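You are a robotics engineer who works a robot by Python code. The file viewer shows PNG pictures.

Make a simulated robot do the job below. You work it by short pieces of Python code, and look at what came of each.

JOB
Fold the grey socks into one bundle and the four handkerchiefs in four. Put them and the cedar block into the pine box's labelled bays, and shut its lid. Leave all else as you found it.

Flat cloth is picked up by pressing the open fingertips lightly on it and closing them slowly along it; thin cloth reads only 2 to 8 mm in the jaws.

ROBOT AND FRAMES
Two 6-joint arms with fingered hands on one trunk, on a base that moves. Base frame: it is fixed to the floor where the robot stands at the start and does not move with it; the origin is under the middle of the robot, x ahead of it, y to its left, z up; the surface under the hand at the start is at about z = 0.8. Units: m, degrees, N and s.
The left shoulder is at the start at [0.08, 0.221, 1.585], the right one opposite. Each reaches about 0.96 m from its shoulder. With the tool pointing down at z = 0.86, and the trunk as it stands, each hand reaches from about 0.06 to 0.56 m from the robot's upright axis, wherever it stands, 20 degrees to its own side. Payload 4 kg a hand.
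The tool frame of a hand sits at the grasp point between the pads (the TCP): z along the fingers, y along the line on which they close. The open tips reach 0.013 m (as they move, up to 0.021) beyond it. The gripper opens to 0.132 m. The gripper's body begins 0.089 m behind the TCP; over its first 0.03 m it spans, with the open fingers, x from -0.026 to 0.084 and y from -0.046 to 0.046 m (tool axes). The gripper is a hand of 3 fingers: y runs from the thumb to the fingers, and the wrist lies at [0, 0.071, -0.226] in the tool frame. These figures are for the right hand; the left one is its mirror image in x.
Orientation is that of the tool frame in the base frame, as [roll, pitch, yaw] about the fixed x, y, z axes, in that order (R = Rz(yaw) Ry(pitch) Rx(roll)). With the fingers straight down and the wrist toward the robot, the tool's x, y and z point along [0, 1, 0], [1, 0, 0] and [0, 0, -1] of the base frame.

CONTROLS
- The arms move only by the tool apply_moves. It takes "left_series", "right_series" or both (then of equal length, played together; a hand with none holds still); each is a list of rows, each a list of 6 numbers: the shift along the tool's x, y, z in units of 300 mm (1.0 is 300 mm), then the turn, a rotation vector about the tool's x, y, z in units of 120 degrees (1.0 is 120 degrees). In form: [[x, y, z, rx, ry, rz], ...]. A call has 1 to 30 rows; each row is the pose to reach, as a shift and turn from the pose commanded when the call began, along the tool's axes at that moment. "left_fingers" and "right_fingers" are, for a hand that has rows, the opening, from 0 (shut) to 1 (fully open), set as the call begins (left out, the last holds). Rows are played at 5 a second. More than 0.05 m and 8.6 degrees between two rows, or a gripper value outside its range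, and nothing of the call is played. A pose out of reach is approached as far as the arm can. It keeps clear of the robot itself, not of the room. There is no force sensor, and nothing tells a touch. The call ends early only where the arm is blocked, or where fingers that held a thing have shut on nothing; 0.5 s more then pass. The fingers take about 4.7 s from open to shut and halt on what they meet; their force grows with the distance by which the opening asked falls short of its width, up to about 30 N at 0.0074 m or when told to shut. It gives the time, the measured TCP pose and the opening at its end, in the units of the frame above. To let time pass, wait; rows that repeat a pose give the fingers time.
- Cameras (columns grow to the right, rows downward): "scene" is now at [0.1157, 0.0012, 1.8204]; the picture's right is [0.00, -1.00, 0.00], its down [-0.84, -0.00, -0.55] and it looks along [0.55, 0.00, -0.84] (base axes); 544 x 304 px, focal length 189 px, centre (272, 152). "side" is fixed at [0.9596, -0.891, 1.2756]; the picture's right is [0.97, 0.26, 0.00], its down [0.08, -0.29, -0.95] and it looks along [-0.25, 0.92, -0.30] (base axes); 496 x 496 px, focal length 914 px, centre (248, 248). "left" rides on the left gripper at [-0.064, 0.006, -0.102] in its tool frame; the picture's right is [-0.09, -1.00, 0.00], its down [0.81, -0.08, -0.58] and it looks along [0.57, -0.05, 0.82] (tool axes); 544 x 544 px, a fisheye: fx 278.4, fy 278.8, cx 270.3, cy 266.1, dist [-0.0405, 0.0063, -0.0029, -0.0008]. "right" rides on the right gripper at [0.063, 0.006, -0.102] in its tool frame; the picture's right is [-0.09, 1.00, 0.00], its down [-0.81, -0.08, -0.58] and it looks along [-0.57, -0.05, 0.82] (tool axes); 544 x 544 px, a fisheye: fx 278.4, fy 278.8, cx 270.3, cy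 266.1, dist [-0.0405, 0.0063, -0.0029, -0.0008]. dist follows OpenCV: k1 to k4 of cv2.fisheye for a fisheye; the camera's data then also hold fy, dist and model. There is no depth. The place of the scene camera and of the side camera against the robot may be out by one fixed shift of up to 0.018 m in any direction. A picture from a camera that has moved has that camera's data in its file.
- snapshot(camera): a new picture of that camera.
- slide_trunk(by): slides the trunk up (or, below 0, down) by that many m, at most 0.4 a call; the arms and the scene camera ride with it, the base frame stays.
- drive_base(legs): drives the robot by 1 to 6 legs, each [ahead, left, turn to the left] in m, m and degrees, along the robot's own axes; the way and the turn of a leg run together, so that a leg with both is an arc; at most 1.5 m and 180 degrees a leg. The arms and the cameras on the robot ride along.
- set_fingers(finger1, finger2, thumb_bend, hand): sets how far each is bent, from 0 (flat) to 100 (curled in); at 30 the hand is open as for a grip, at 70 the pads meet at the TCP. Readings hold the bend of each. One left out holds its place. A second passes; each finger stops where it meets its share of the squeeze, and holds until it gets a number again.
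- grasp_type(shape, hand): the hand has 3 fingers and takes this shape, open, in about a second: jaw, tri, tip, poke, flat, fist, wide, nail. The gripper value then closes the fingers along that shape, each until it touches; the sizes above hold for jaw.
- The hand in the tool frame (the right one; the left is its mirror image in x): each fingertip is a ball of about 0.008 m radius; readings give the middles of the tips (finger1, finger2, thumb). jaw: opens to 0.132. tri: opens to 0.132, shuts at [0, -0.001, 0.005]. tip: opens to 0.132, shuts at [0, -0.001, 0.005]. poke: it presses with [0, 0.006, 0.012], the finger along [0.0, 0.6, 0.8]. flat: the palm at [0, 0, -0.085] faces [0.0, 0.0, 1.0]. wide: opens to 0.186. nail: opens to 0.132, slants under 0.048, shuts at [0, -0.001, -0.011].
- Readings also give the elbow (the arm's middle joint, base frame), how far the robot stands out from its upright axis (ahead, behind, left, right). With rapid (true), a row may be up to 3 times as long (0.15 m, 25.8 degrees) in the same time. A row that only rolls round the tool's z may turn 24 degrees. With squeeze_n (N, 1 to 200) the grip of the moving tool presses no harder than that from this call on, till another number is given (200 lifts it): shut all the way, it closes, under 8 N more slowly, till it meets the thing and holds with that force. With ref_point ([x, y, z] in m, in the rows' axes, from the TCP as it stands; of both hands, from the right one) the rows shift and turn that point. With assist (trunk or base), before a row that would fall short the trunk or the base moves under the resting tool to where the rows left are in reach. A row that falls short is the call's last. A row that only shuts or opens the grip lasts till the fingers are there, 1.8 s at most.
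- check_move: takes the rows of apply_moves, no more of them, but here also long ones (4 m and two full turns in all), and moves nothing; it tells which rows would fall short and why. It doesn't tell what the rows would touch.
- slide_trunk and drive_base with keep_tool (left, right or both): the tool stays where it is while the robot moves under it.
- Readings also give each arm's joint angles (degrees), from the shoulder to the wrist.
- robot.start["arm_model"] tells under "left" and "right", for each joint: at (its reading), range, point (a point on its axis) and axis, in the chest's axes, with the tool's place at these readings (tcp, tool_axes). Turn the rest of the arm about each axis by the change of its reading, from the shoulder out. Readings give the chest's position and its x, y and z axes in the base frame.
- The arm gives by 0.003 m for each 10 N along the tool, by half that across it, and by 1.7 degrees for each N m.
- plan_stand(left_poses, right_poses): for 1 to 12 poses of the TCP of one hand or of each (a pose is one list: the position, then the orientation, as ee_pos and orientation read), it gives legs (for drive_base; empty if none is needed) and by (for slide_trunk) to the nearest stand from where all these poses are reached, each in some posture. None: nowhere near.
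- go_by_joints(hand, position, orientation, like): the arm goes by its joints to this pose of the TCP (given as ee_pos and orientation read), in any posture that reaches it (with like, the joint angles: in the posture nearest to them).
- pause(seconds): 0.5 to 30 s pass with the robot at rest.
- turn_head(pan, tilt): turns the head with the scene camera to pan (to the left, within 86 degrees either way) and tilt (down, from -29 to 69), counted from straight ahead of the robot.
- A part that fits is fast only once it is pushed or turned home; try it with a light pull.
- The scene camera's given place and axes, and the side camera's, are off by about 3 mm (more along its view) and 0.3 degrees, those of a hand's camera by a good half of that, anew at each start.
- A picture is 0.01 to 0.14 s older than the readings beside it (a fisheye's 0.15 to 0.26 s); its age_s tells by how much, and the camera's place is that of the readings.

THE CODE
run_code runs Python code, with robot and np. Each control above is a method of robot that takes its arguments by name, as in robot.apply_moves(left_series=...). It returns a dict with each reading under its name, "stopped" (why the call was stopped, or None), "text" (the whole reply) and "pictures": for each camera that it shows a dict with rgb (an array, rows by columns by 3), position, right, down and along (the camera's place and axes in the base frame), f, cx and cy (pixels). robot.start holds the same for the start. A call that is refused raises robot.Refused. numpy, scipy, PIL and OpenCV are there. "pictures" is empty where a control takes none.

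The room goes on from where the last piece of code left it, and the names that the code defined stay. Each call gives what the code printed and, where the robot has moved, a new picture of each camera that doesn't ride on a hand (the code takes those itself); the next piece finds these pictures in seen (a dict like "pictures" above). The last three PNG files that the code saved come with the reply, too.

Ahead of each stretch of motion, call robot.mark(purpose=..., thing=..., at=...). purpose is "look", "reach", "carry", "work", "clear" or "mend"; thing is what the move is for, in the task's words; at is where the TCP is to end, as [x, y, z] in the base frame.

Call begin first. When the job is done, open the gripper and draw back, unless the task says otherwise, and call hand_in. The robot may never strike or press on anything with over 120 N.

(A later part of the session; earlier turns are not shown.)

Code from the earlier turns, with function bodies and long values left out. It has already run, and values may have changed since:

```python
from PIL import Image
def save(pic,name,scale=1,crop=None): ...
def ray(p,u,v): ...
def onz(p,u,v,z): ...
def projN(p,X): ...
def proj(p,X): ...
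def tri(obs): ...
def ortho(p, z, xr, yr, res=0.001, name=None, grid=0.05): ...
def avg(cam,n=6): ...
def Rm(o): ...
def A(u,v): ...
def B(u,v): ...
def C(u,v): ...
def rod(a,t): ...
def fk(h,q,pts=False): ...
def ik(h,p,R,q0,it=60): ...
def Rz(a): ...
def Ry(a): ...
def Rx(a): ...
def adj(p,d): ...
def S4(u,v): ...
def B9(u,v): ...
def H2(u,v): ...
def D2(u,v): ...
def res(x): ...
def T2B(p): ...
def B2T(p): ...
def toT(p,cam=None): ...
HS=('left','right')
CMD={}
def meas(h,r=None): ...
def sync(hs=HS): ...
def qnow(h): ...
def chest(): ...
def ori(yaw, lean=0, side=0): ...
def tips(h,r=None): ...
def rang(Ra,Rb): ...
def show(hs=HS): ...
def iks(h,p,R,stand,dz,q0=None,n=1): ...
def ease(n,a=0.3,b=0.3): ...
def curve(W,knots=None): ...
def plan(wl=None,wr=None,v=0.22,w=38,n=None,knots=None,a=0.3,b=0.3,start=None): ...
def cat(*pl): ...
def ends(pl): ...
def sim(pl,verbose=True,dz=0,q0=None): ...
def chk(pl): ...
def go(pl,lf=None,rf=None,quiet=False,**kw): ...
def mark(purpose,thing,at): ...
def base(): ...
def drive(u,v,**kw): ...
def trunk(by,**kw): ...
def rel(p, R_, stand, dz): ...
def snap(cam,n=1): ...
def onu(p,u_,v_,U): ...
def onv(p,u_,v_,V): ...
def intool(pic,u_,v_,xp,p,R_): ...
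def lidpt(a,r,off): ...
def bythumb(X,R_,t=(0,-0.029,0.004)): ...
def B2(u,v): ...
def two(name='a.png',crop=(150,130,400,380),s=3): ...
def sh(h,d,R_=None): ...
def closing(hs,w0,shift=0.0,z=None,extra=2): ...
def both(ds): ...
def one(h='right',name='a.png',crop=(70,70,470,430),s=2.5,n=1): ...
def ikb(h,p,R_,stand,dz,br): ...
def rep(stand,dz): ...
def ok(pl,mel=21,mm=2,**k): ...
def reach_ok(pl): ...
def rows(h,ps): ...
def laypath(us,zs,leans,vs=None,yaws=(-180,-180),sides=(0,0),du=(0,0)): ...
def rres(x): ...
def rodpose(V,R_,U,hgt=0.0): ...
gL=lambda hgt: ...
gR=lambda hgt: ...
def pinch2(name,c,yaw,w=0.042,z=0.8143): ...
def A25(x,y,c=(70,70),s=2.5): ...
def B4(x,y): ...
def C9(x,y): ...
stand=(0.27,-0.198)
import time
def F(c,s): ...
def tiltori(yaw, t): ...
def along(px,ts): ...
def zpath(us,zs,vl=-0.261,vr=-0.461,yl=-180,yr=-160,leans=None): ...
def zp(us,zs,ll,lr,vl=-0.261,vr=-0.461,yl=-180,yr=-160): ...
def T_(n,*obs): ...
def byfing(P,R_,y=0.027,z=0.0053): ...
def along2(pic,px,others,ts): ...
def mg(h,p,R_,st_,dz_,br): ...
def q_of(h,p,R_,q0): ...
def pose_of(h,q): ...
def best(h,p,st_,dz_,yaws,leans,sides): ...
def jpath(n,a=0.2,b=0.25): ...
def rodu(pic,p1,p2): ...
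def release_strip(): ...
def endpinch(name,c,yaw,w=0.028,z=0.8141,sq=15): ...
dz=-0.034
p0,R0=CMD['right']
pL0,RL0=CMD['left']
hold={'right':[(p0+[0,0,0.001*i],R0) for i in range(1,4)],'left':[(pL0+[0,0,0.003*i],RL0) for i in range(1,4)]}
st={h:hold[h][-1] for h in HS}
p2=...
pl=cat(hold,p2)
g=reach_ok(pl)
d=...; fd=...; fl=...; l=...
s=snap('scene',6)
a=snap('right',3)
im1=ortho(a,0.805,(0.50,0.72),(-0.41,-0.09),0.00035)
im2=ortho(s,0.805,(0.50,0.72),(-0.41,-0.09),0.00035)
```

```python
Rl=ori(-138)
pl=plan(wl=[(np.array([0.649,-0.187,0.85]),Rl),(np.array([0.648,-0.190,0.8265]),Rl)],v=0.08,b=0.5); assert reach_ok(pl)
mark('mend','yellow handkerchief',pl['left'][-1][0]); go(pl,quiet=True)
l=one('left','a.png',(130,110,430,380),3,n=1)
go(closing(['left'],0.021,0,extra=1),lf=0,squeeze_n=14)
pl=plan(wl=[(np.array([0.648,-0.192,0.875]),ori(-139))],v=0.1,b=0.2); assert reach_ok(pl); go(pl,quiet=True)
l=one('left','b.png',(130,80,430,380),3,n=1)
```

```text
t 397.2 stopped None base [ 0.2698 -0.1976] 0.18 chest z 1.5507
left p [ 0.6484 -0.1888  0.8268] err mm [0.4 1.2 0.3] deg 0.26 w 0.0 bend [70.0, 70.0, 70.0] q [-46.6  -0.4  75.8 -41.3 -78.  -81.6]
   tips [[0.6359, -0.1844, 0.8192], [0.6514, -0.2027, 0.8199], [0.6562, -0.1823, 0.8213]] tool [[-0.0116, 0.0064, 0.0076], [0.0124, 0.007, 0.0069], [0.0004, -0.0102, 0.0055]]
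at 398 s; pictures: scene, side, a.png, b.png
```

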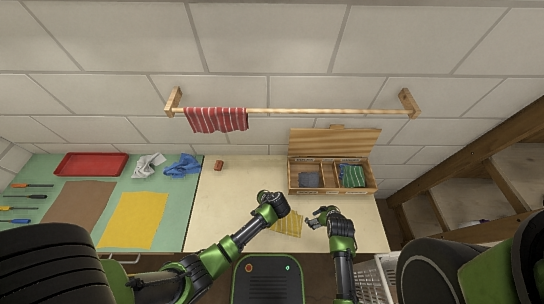

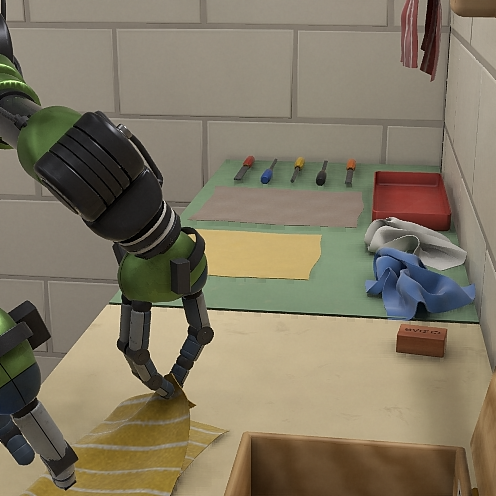

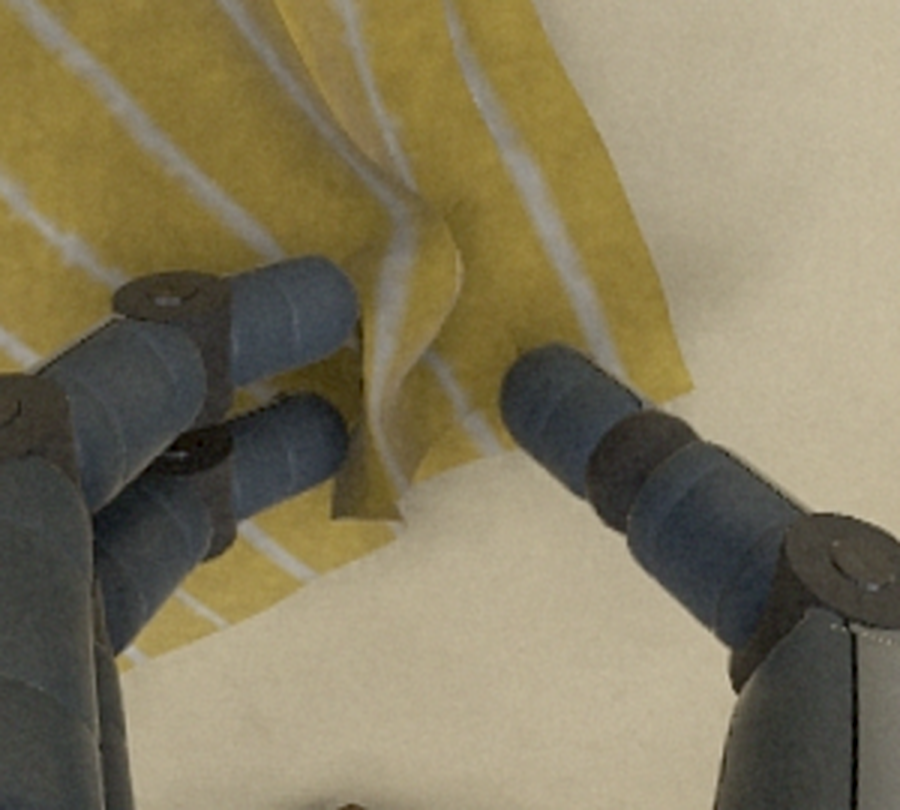

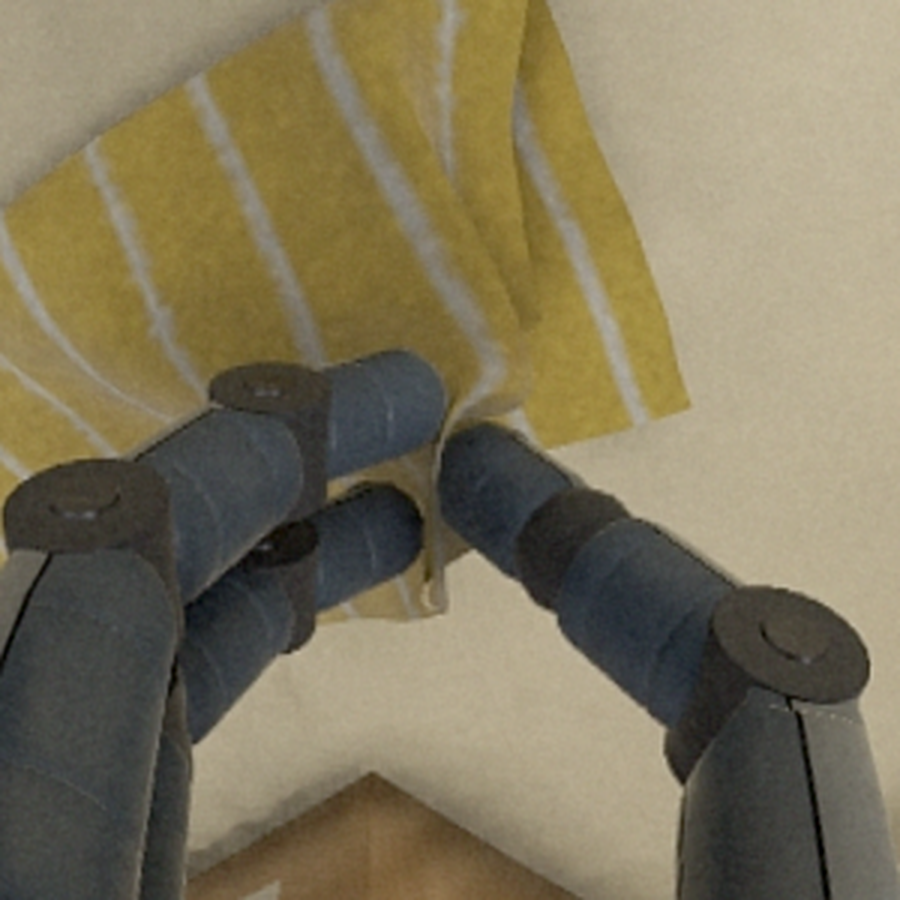

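```python
pl=plan(wl=[(np.array([0.65,-0.215,0.97]),ori(-146,4,-2)),(np.array([0.655,-0.225,1.068]),ori(-155,8,-4))],wr=[(np.array([0.60,-0.375,0.915]),tiltori(137,-32)),(np.array([0.60,-0.35,0.92]),tiltori(137,-42))],v=0.11,a=0.3,b=0.55)
g=reach_ok(pl); print(len(pl['left']),g,ok(pl))
if g:
    mark('mend','yellow handkerchief',pl['left'][-1][0]); go(pl,rf=0.045)
    time.sleep(3)
    b=one('right','b.png',(100,100,460,460),2.7,n=1)
    s=snap('scene',3); save(s,'c.png',12,(245,175,315,245))
    l=one('left','a.png',(120,60,420,340),3.3,n=1)
```

```text
sim left n 13 margin 22 (12, array([ -51.,   -4.,  119.,  -42.,  -93., -112.])) max joint step 4 err 0.0001 end [ -51.   -4.  119.  -42.  -93. -112.]
sim right n 13 margin 26 (12, array([ -5., -40., 110., -26., -17., -95.])) max joint step 6 err 0.0001 end [ -5. -40. 110. -26. -17. -95.]
13 True True
t 401.4 stopped None base [ 0.2698 -0.1976] 0.18 chest z 1.5507
left p [ 0.6543 -0.2244  1.0679] err mm [-0.7  0.6 -0.1] deg 0.21 w 0.0 bend [71.0, 70.0, 70.0] q [ -51.5   -4.3  119.3  -42.7  -93.9 -111.9]
   tips [[0.6457, -0.2164, 1.059], [0.6549, -0.2392, 1.0622], [0.6644, -0.2208, 1.0635]] tool [[-0.0119, 0.0051, 0.0071], [0.0128, 0.0064, 0.0067], [0.0004, -0.0102, 0.0055]]
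right p [ 0.5999 -0.3494  0.9205] err mm [-0.1  0.6  0.5] deg 0.17 w 0.0446 bend [56.0, 56.0, 56.0] q [ -4.6 -40.3 110.4 -26.8 -16.7 -94.5]
   tips [[0.5745, -0.3322, 0.9083], [0.5864, -0.3196, 0.9251], [0.6248, -0.3689, 0.9179]] tool [[0.0116, 0.0304, 0.0059], [-0.0125, 0.0302, 0.0051], [-0.0002, -0.0315, 0.0038]]
at 404 s; pictures: scene, side, b.png, c.png, a.png
```

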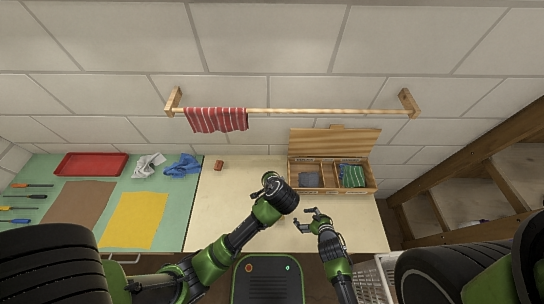

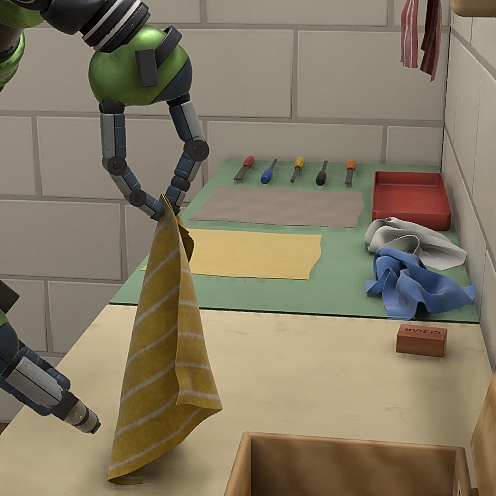

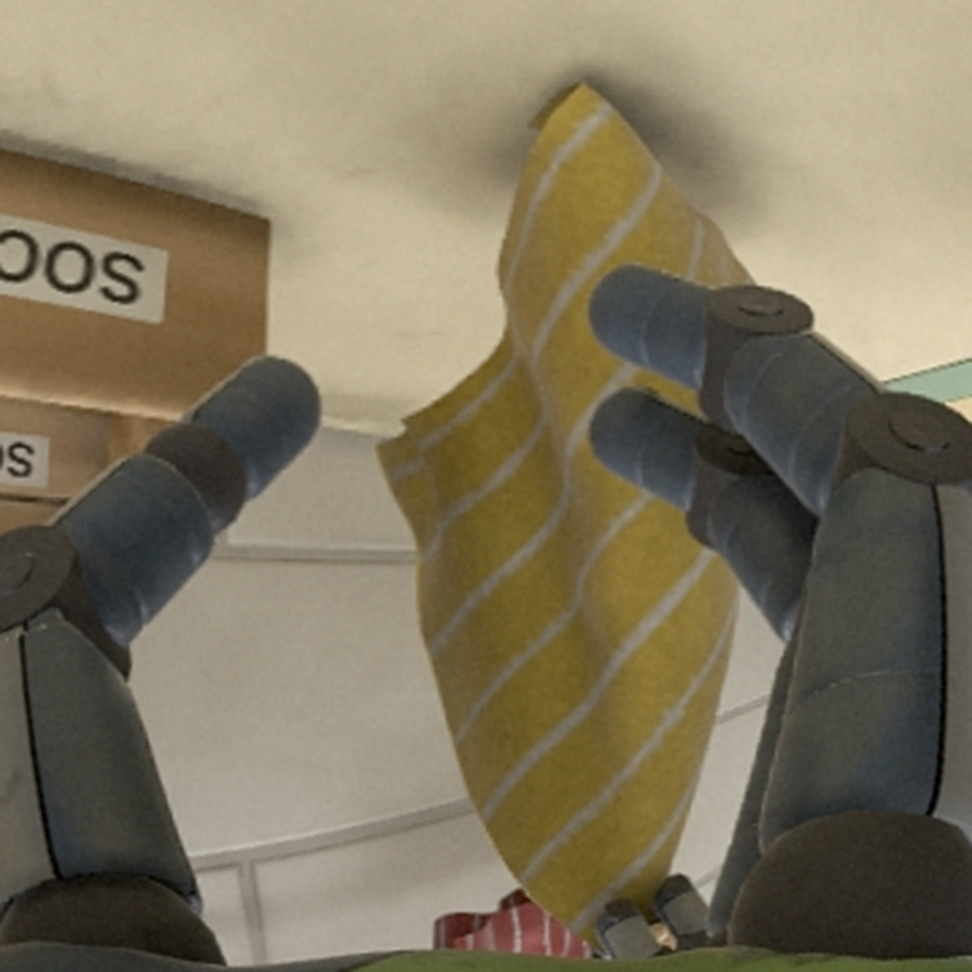

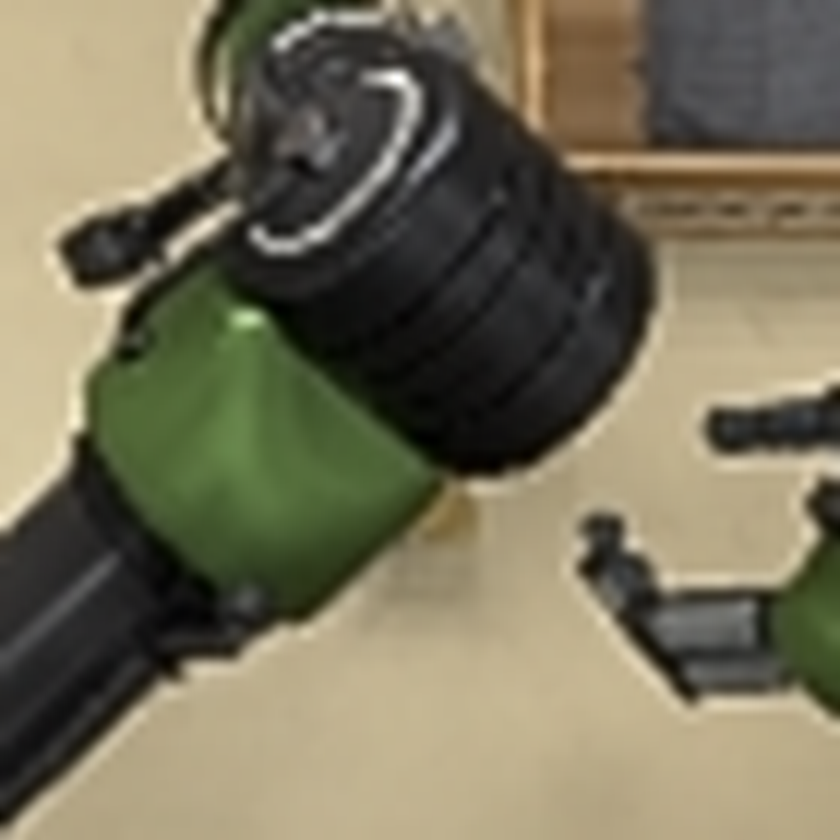

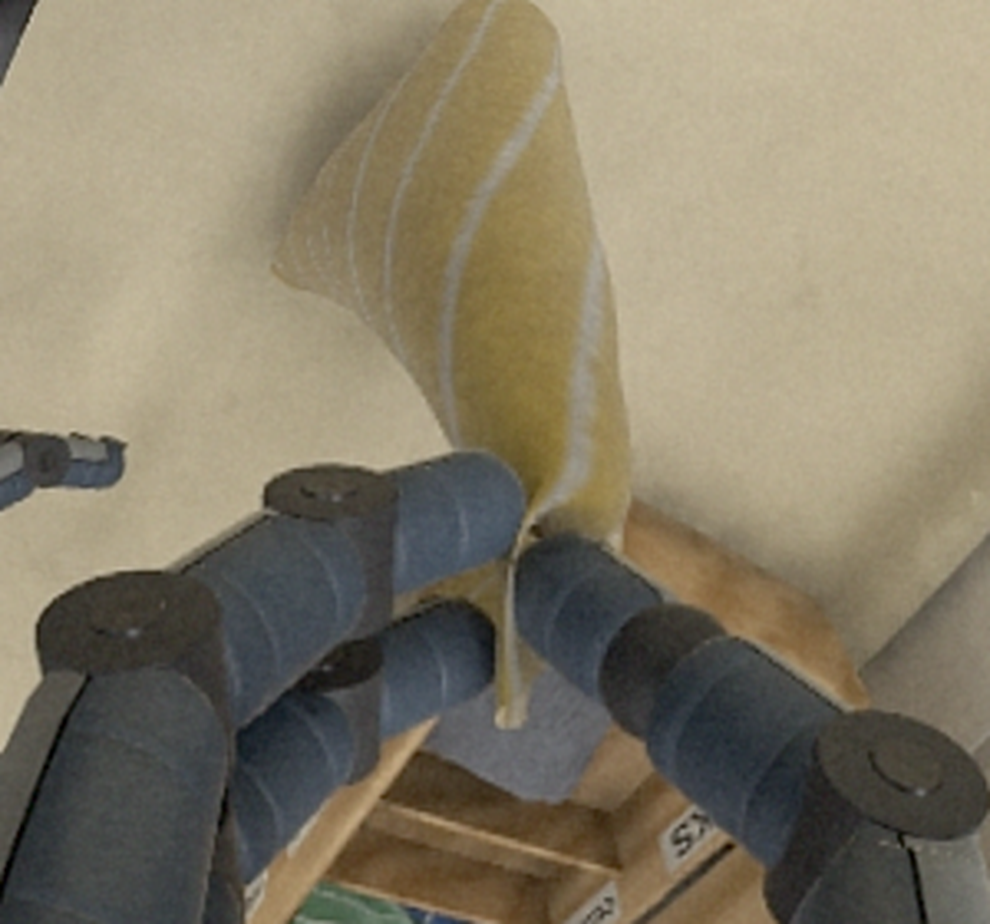

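```python
d=snap('side',3); save(d,'a.png',6,(95,330,245,496)); fd=F((95,330),6)
b=one('right','b.png',(215,195,335,345),6.5,n=3); fb=F((215,195),6.5)
```

```text
at 404 s; pictures: a.png, b.png
```

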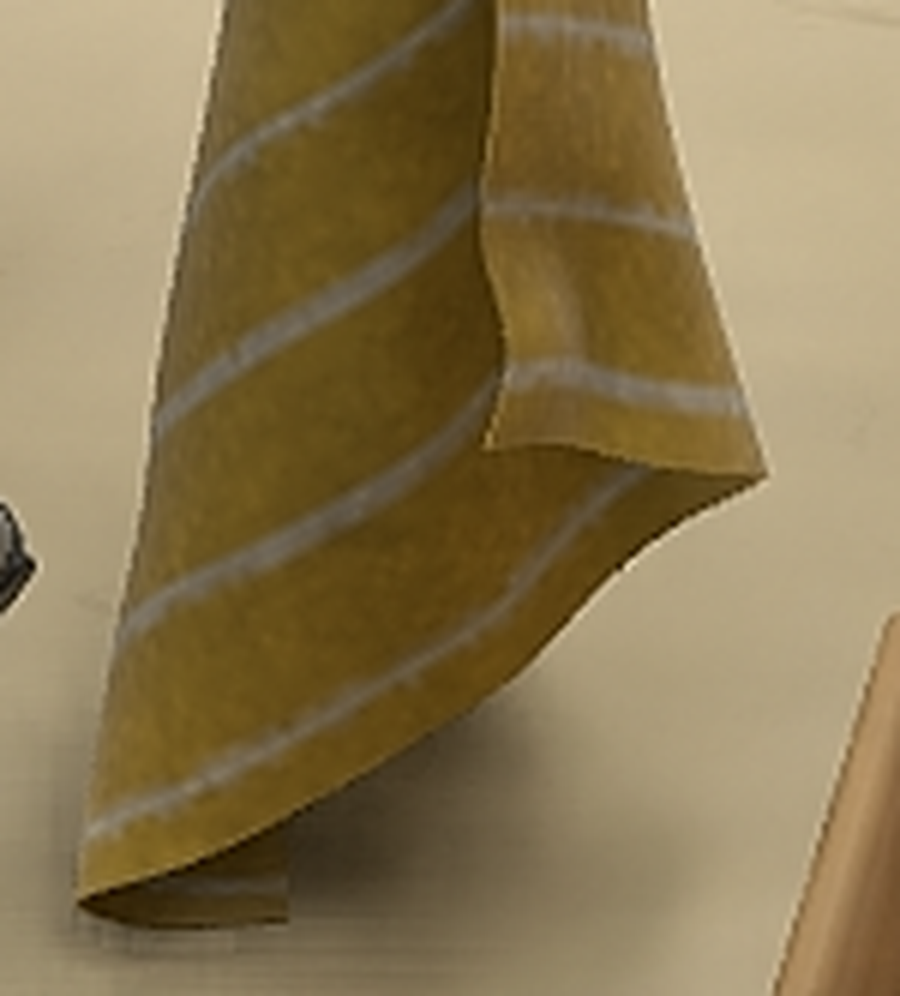

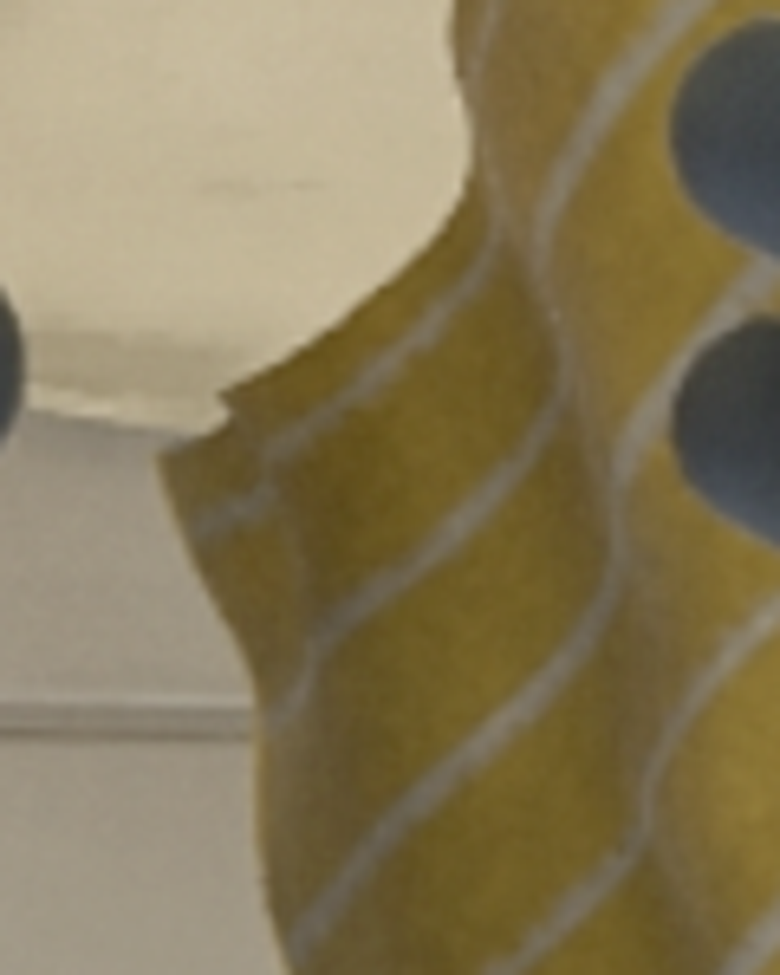

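```python
T_('TR',(b,*fb(157,457)),(d,*fd(484,449)))
T_('bend',(b,*fb(218,393)),(d,*fd(768,474)))
T_('s1 hem',(b,*fb(195,535)),(d,*fd(505,378)))
T_('s2 hem',(b,*fb(262,735)),(d,*fd(480,210)))
T_('s1 kink',(b,*fb(272,497)),(d,*fd(565,370)))
T_('side pt',(b,*fb(470,165)),(d,*fd(520,675)))
print(meas('left')[0])
```

```text
TR [ 0.681 -0.304  0.906] [0.002 0.002]
bend [ 0.716 -0.266  0.885] [0.0022 0.0022]
s1 hem [ 0.683 -0.298  0.915] [0.0019 0.0019]
s2 hem [ 0.679 -0.292  0.939] [0.0017 0.0017]
s1 kink [ 0.688 -0.281  0.908] [0.0022 0.0022]
side pt [ 0.675 -0.257  0.852] [0.0063 0.0063]
[ 0.65432292 -0.22444691  1.0679    ]
at 404 s; pictures: none, as the robot has not moved
```

```python
Rr=tiltori(143,-44)
W=[(np.array([0.662,-0.325,0.922]),Rr),(np.array([0.689,-0.284,0.918]),Rr)]
pl=plan(wr=W,v=0.09,b=0.5)
g=reach_ok(pl); print(len(pl['right']),g, ok(pl))
if g:
    mark('mend','yellow handkerchief',pl['right'][-1][0]); go(pl,rf=0.028)
    b=one('right','b.png',(150,150,420,420),3.3,n=1)
    d=snap('side',2); save(d,'a.png',6,(95,330,245,496))
```

```text
sim right n 10 margin 27 (0, array([  -4.,  -39.,  110.,  -21.,  -17., -101.])) max joint step 12 err 0.0001 end [-16. -25. 102. -28. -24. -90.]
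10 True True
t 406.0 stopped None base [ 0.2698 -0.1976] 0.18 chest z 1.5507
right p [ 0.6893 -0.2836  0.9189] err mm [0.3 0.4 0.9] deg 0.21 w 0.0274 bend [62.0, 61.0, 62.0] q [-16.1 -25.9 102.6 -29.6 -23.7 -88.6]
   tips [[0.6686, -0.274, 0.9064], [0.6788, -0.2608, 0.9237], [0.7096, -0.2949, 0.916]] tool [[0.0122, 0.0223, 0.0055], [-0.0118, 0.0222, 0.0047], [-0.0003, -0.023, 0.0044]]
at 406 s; pictures: scene, side, b.png, a.png
```

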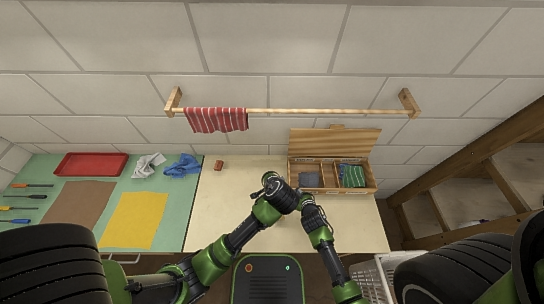

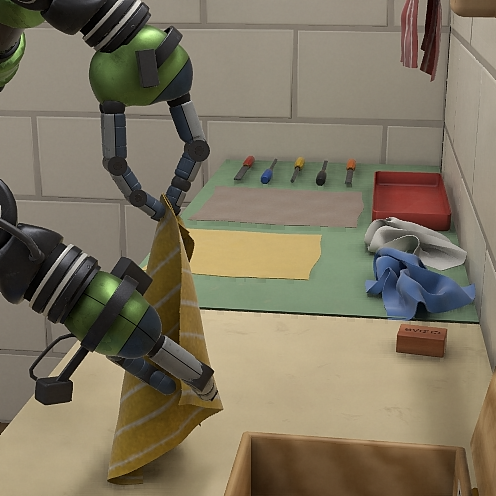

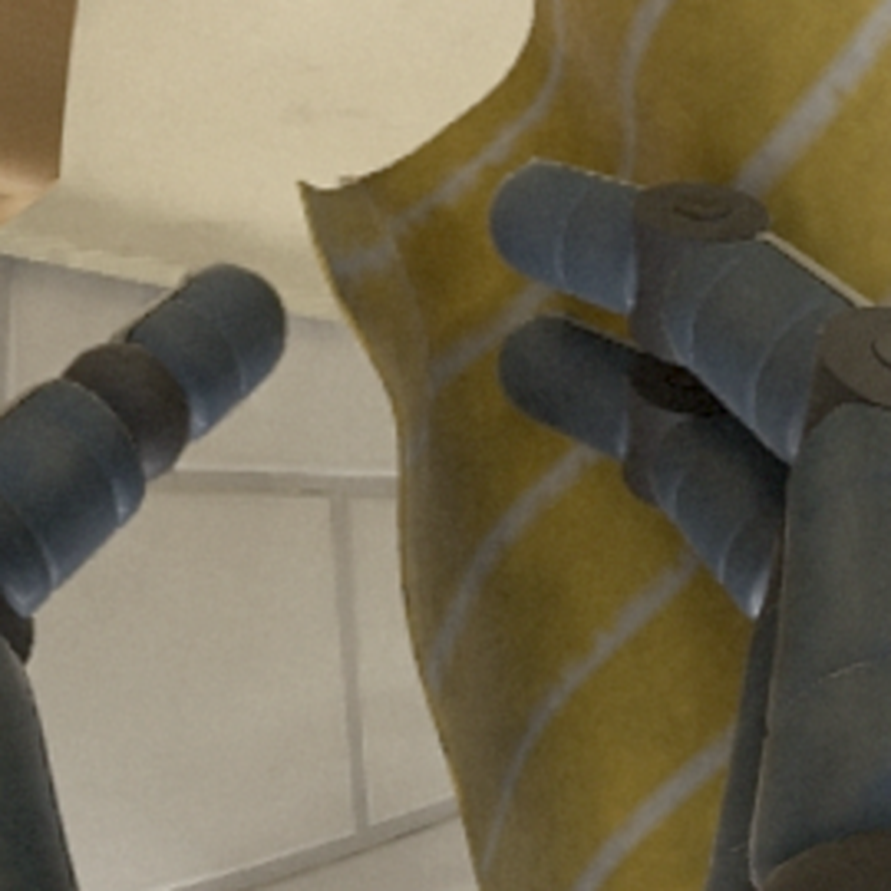

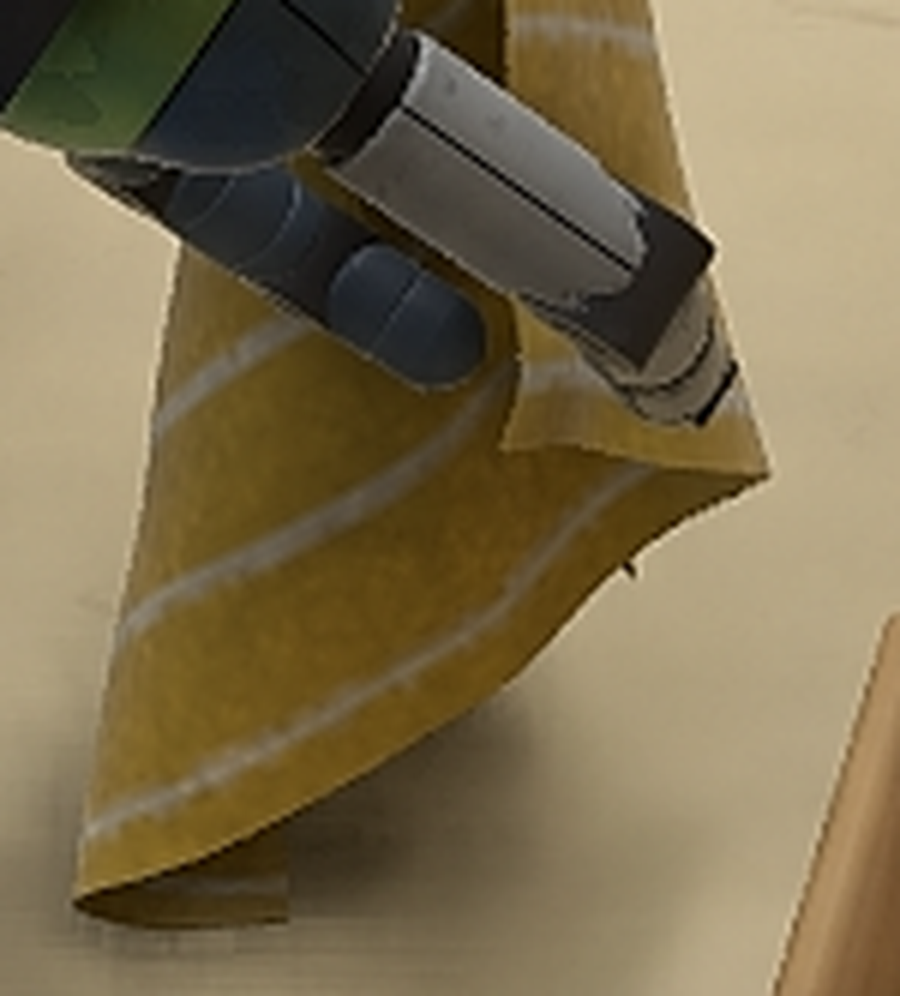

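```python
mark('mend','yellow handkerchief',CMD['right'][0]); go(closing(['right'],0.028,0.0,extra=1),rf=0,squeeze_n=14,quiet=True)
b=one('right','b.png',(150,150,420,420),3.3,n=1)
WR=[(np.array([0.672,-0.318,0.945]),tiltori(150,-34)),(np.array([0.64,-0.352,0.995]),tiltori(160,-17)),(np.array([0.60,-0.362,1.052]),ori(168,0,3))]
WL=[(np.array([0.645,-0.216,1.066]),ori(-157,6,-4)),(np.array([0.625,-0.203,1.06]),ori(-161,3,-4)),(np.array([0.60,-0.194,1.052]),ori(-165,0,-4))]
pl=plan(wl=WL,wr=WR,v=0.10,knots=[0,0.28,0.64,1],a=0.35,b=0.55)
print(np.round([np.linalg.norm(l[0]-r[0]) for l,r in zip(pl['left'],pl['right'])],3))
g=reach_ok(pl); print(len(pl['left']),g, ok(pl))
if g:
    mark('mend','yellow handkerchief',pl['right'][-1][0]); go(pl)
    time.sleep(2.5)
    a,b=two('a.png',(110,70,430,390),2.2)
    d=snap('side',1); save(d,'c.png',3,(0,170,250,496))
```

```text
[0.164 0.164 0.162 0.161 0.16  0.161 0.162 0.163 0.163 0.164 0.165 0.166
 0.167 0.168 0.168]
sim left n 15 margin 21 (14, array([ -50.,  -12.,  126.,  -33.,  -91., -121.])) max joint step 1 err 0.0001 end [ -50.  -12.  126.  -33.  -91. -121.]
sim right n 15 margin 10 (14, array([ -18.,  -28.,  137.,  -17.,  -74., -149.])) max joint step 10 err 0.0000 end [ -18.  -28.  137.  -17.  -74. -149.]
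15 True True
t 412.3 stopped None base [ 0.2698 -0.1976] 0.18 chest z 1.5507
left p [ 0.5999 -0.1941  1.052 ] err mm [-0.1 -0.1 -0. ] deg 0.44 w 0.0 bend [70.0, 70.0, 70.0] q [ -50.6  -12.8  126.3  -33.7  -91.3 -120.4]
   tips [[0.5913, -0.184, 1.0445], [0.5972, -0.2072, 1.0467], [0.6099, -0.1922, 1.0464]] tool [[-0.0125, 0.0056, 0.0067], [0.0116, 0.006, 0.0062], [0.0004, -0.0102, 0.0055]]
right p [ 0.6002 -0.361   1.0531] err mm [0.2 1.  1.1] deg 0.25 w 0.0 bend [71.0, 71.0, 70.0] q [ -18.8  -28.6  137.7  -17.8  -73.4 -148.5]
   tips [[0.594, -0.3712, 1.0461], [0.5977, -0.3489, 1.0481], [0.606, -0.3622, 1.0496]] tool [[0.0116, 0.0039, 0.0064], [-0.0111, 0.0049, 0.0056], [0.0001, -0.006, 0.0035]]
at 414 s; pictures: scene, side, b.png, a.png, c.png
```

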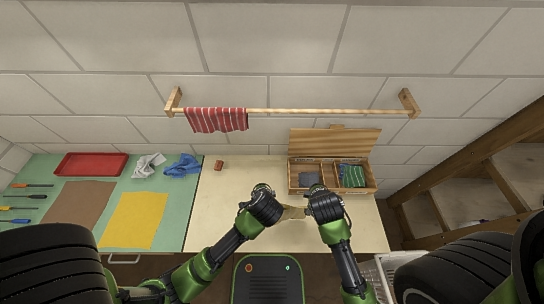

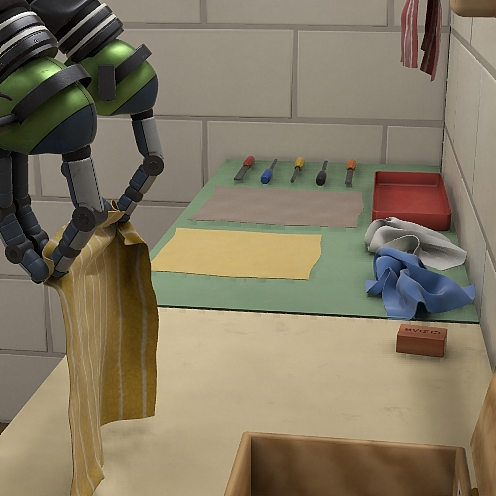

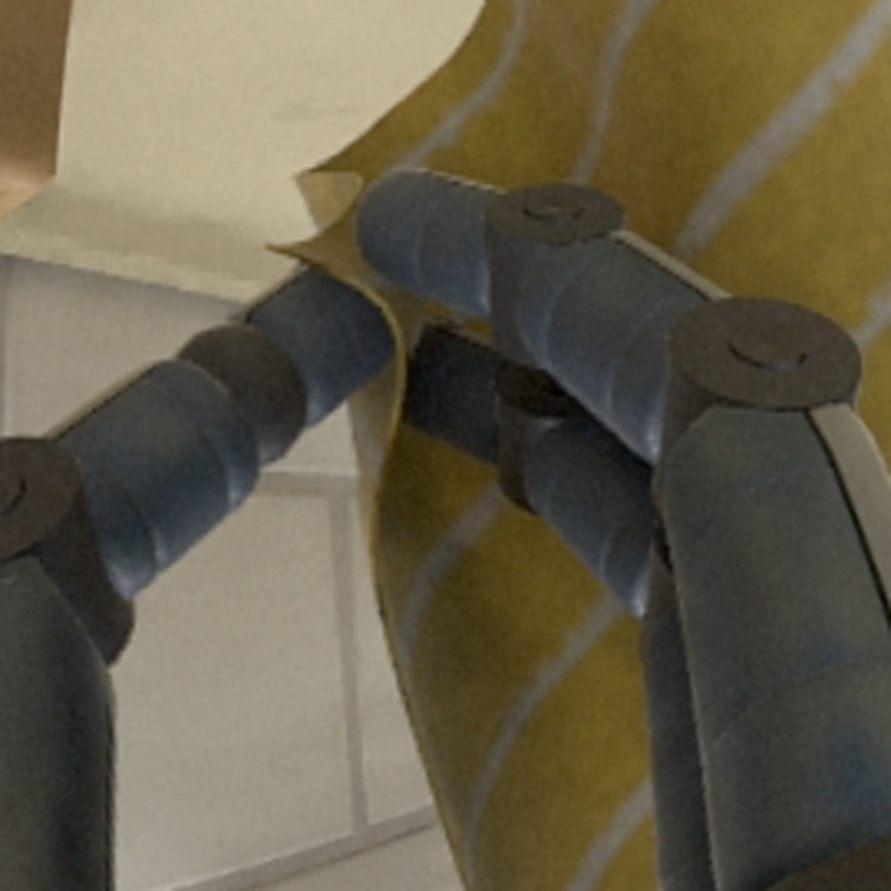

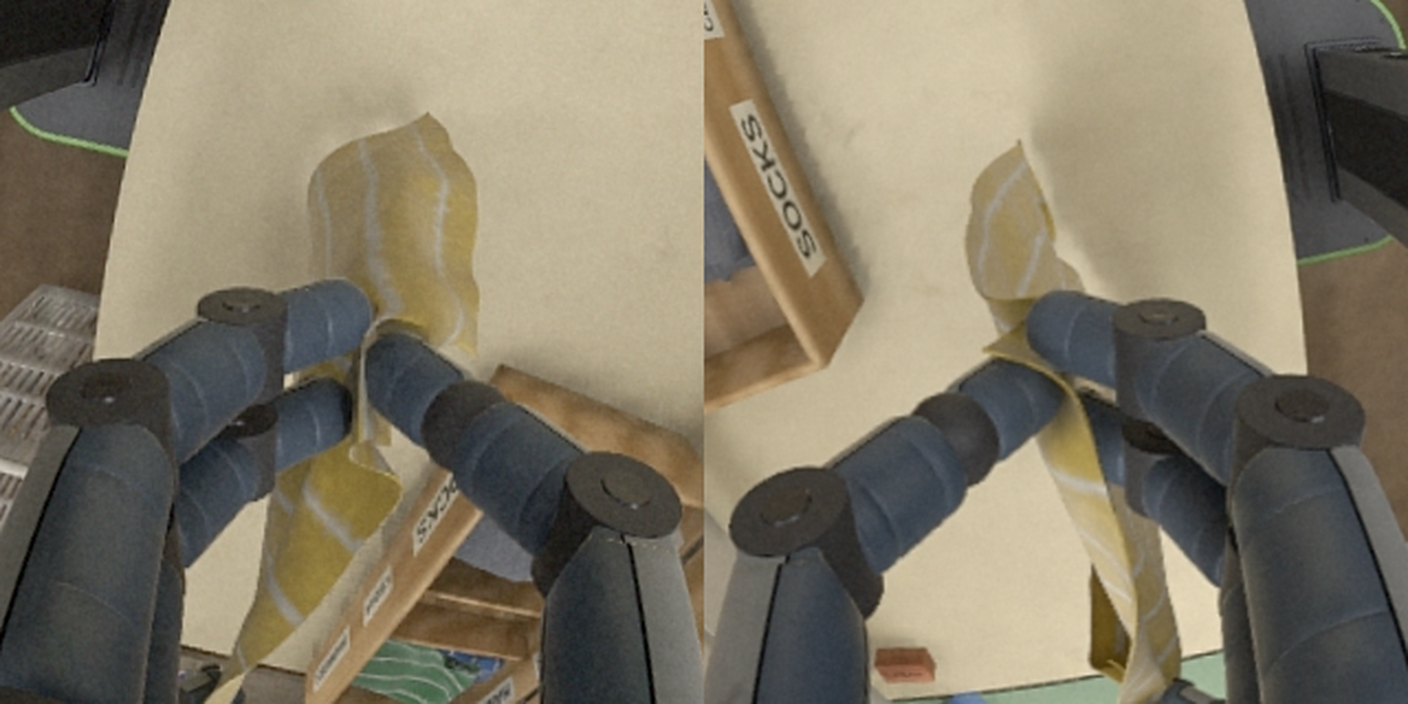

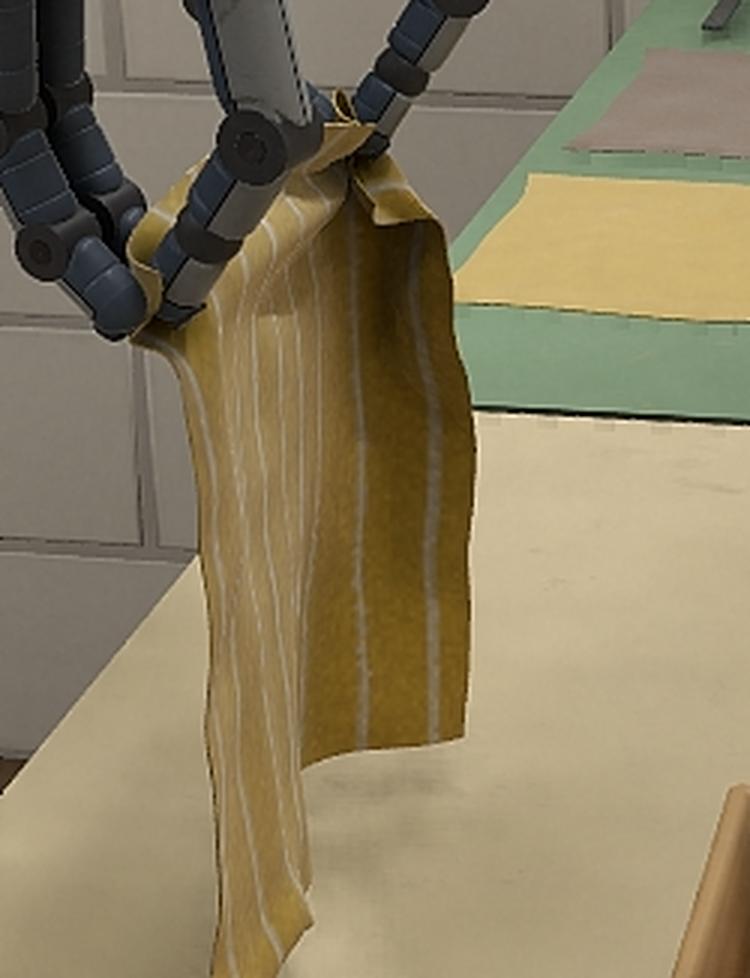

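```python
for y in (-100,-110,-120): print(y,[(l_,sd,int(ikb('left',(0.60,-0.19,1.045),ori(y,l_,sd),stand,dz,-1)[0])) for l_ in (0,12,24) for sd in (-15,-28)])
pl=plan(wl=[(np.array([0.592,-0.190,1.046]),ori(-108,12,-24))],wr=[(np.array([0.592,-0.362,1.046]),ori(168,0,3))],v=0.1,w=32,a=0.4,b=0.5)
g=reach_ok(pl); print(len(pl['left']),g, ok(pl))
if g:
    mark('mend','yellow handkerchief',pl['left'][-1][0]); go(pl)
    time.sleep(2.5)
    a,b=two('a.png',(110,70,430,390),2.2)
    d=snap('side',1); save(d,'c.png',3,(0,170,250,496))
```

```text
-100 [(0, -15, -8), (0, -28, 0), (12, -15, -3), (12, -28, 8), (24, -15, 1), (24, -28, 13)]
-110 [(0, -15, -2), (0, -28, 7), (12, -15, 2), (12, -28, 14), (24, -15, 5), (24, -28, 17)]
-120 [(0, -15, 3), (0, -28, 14), (12, -15, 8), (12, -28, 17), (24, -15, 11), (24, -28, 17)]
sim left n 15 margin 9 (14, array([ -46.,  -18.,  129.,  -27., -106.,  -62.])) max joint step 6 err 0.0001 end [ -46.  -18.  129.  -27. -106.  -62.]
sim right n 15 margin 10 (0, array([ -18.,  -28.,  137.,  -17.,  -74., -149.])) max joint step 1 err 0.0000 end [ -19.  -29.  137.  -18.  -72. -148.]
15 True True
t 417.1 stopped None base [ 0.2698 -0.1976] 0.18 chest z 1.5507
left p [ 0.5916 -0.1908  1.0459] err mm [-0.4 -0.8 -0.1] deg 0.27 w 0.0 bend [71.0, 69.0, 70.0] q [ -47.4  -17.8  129.1  -27.7 -106.4  -60.8]
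   tips [[0.5808, -0.1957, 1.0376], [0.602, -0.2036, 1.0461], [0.5955, -0.1848, 1.0386]] tool [[-0.0117, 0.005, 0.0071], [0.0123, 0.0084, 0.0071], [0.0001, -0.0089, 0.0049]]
right p [ 0.5923 -0.3605  1.0468] err mm [0.3 1.5 0.8] deg 0.14 w 0.0 bend [71.0, 71.0, 70.0] q [ -19.6  -30.1  137.4  -18.4  -72.  -147.1]
   tips [[0.5861, -0.3707, 1.0398], [0.5898, -0.3484, 1.0418], [0.5981, -0.3617, 1.0432]] tool [[0.0116, 0.0039, 0.0064], [-0.0111, 0.0049, 0.0056], [0.0001, -0.006, 0.0035]]
at 418 s; pictures: scene, side, a.png, c.png
```

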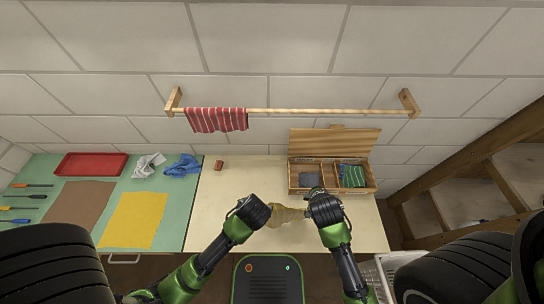

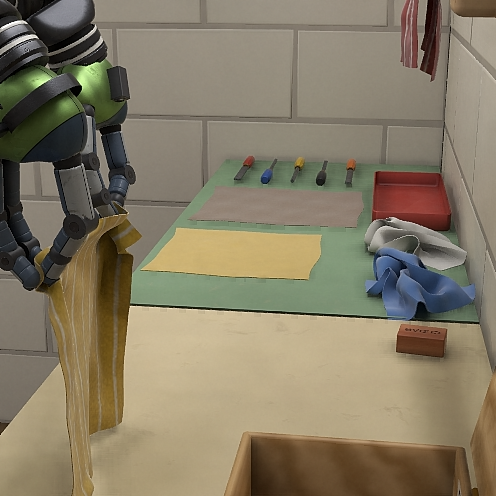

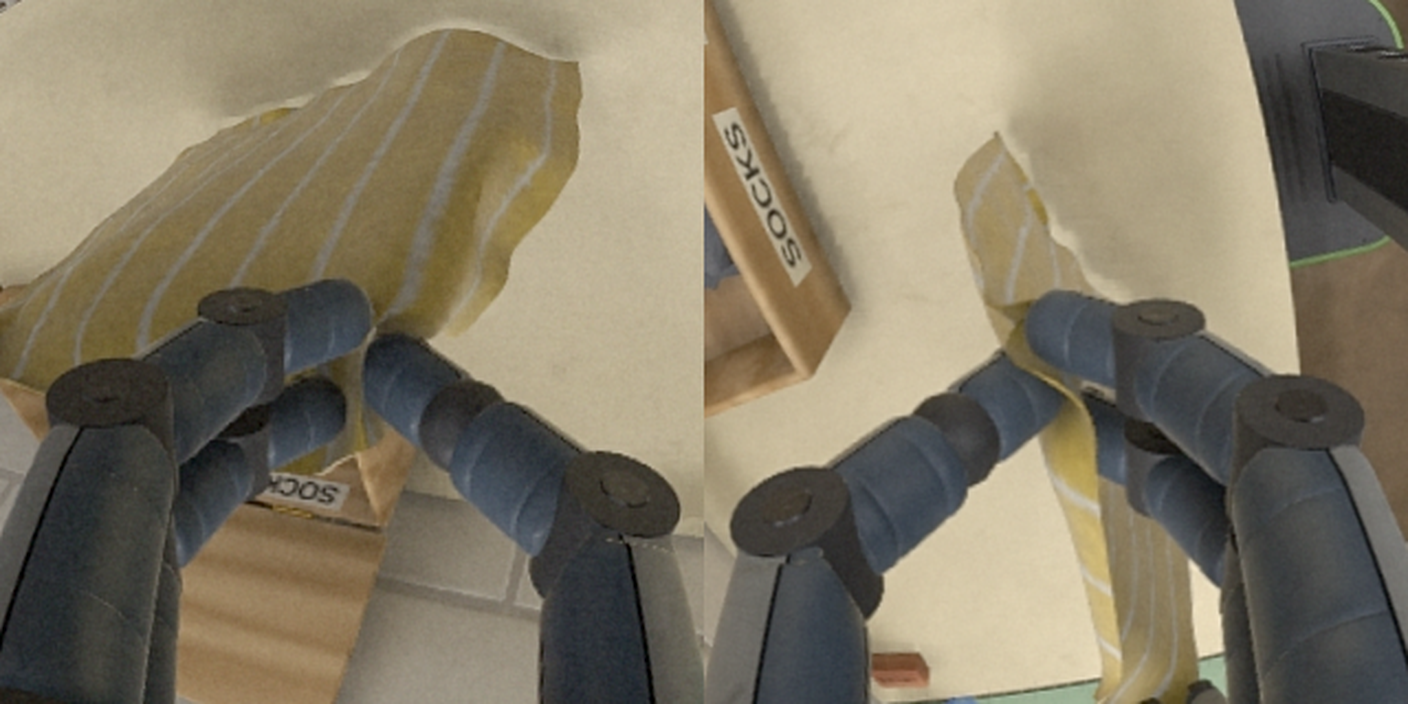

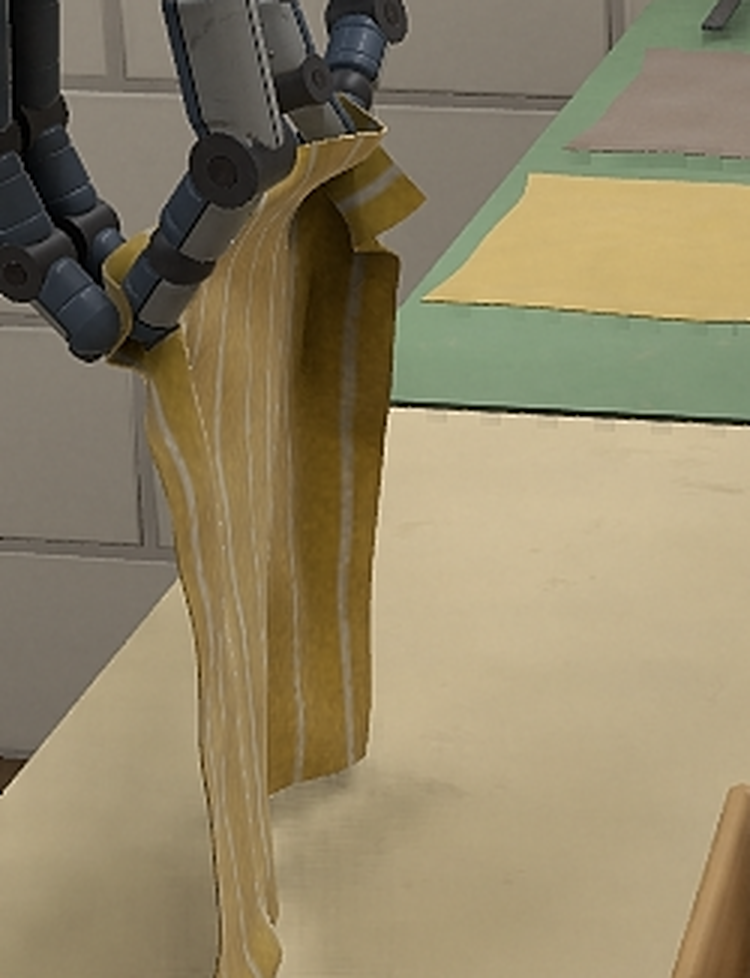

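```python
def zp2(us,zs,oL,oR,vl=-0.190,vr=-0.362):
    return [(np.array([u,vl,z]),ori(*o)) for u,z,o in zip(us,zs,oL)],[(np.array([u,vr,z]),ori(*o)) for u,z,o in zip(us,zs,oR)]
WL,WR=zp2((0.574,),(1.036,),[(-106,12,-24)],[(168,-3,3)])
p1=plan(wl=WL,wr=WR,n=4,a=0.5,b=0.5); st={h:p1[h][-1] for h in HS}
WL,WR=zp2((0.608,0.655,0.70),(1.010,0.967,0.922),[(-102,10,-23),(-98,6,-20),(-96,4,-18)],[(168,0,3),(170,0,2),(171,0,2)])
p2=plan(wl=WL,wr=WR,v=0.09,start=st,a=0.3,b=0.3)
pl=cat(p1,p2); g=reach_ok(pl); print(len(pl['left']),g, ok(pl))
if g:
    mark('mend','yellow handkerchief',p2['right'][-1][0]); go(pl)
    a,b=two('a.png',(90,30,450,390),2.0)
    s=snap('scene',4); ortho(s,0.803,(0.52,0.76),(-0.44,-0.10),0.0004,'b.png');
```

```text
sim left n 17 margin 8 (3, array([ -49.,  -20.,  129.,  -27., -107.,  -57.])) max joint step 4 err 0.0000 end [-32.   1.  91. -22. -98. -63.]
sim right n 17 margin 10 (0, array([ -19.,  -30.,  137.,  -18.,  -72., -148.])) max joint step 3 err 0.0001 end [ -12.  -14.  105.  -15.  -54. -153.]
17 True True
t 421.9 stopped None base [ 0.2698 -0.1976] 0.18 chest z 1.5507
left p [ 0.6997 -0.1901  0.9223] err mm [-0.3 -0.1  0.3] deg 0.15 w 0.0 bend [71.0, 68.0, 70.0] q [-32.9   0.8  92.5 -22.7 -98.7 -63. ]
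   tips [[0.688, -0.1961, 0.9159], [0.7112, -0.2021, 0.9199], [0.701, -0.1832, 0.915]] tool [[-0.0117, 0.005, 0.0071], [0.0122, 0.0094, 0.0068], [0.0001, -0.0089, 0.0049]]
right p [ 0.7002 -0.3595  0.9227] err mm [0.2 2.5 0.7] deg 0.24 w 0.0 bend [71.0, 71.0, 70.0] q [ -12.5  -14.5  106.   -14.7  -54.3 -153.1]
   tips [[0.6946, -0.37, 0.9159], [0.6971, -0.3475, 0.9176], [0.7061, -0.3604, 0.9192]] tool [[0.0116, 0.0039, 0.0064], [-0.0111, 0.0049, 0.0056], [0.0001, -0.006, 0.0035]]
at 422 s; pictures: scene, side, a.png, b.png
```

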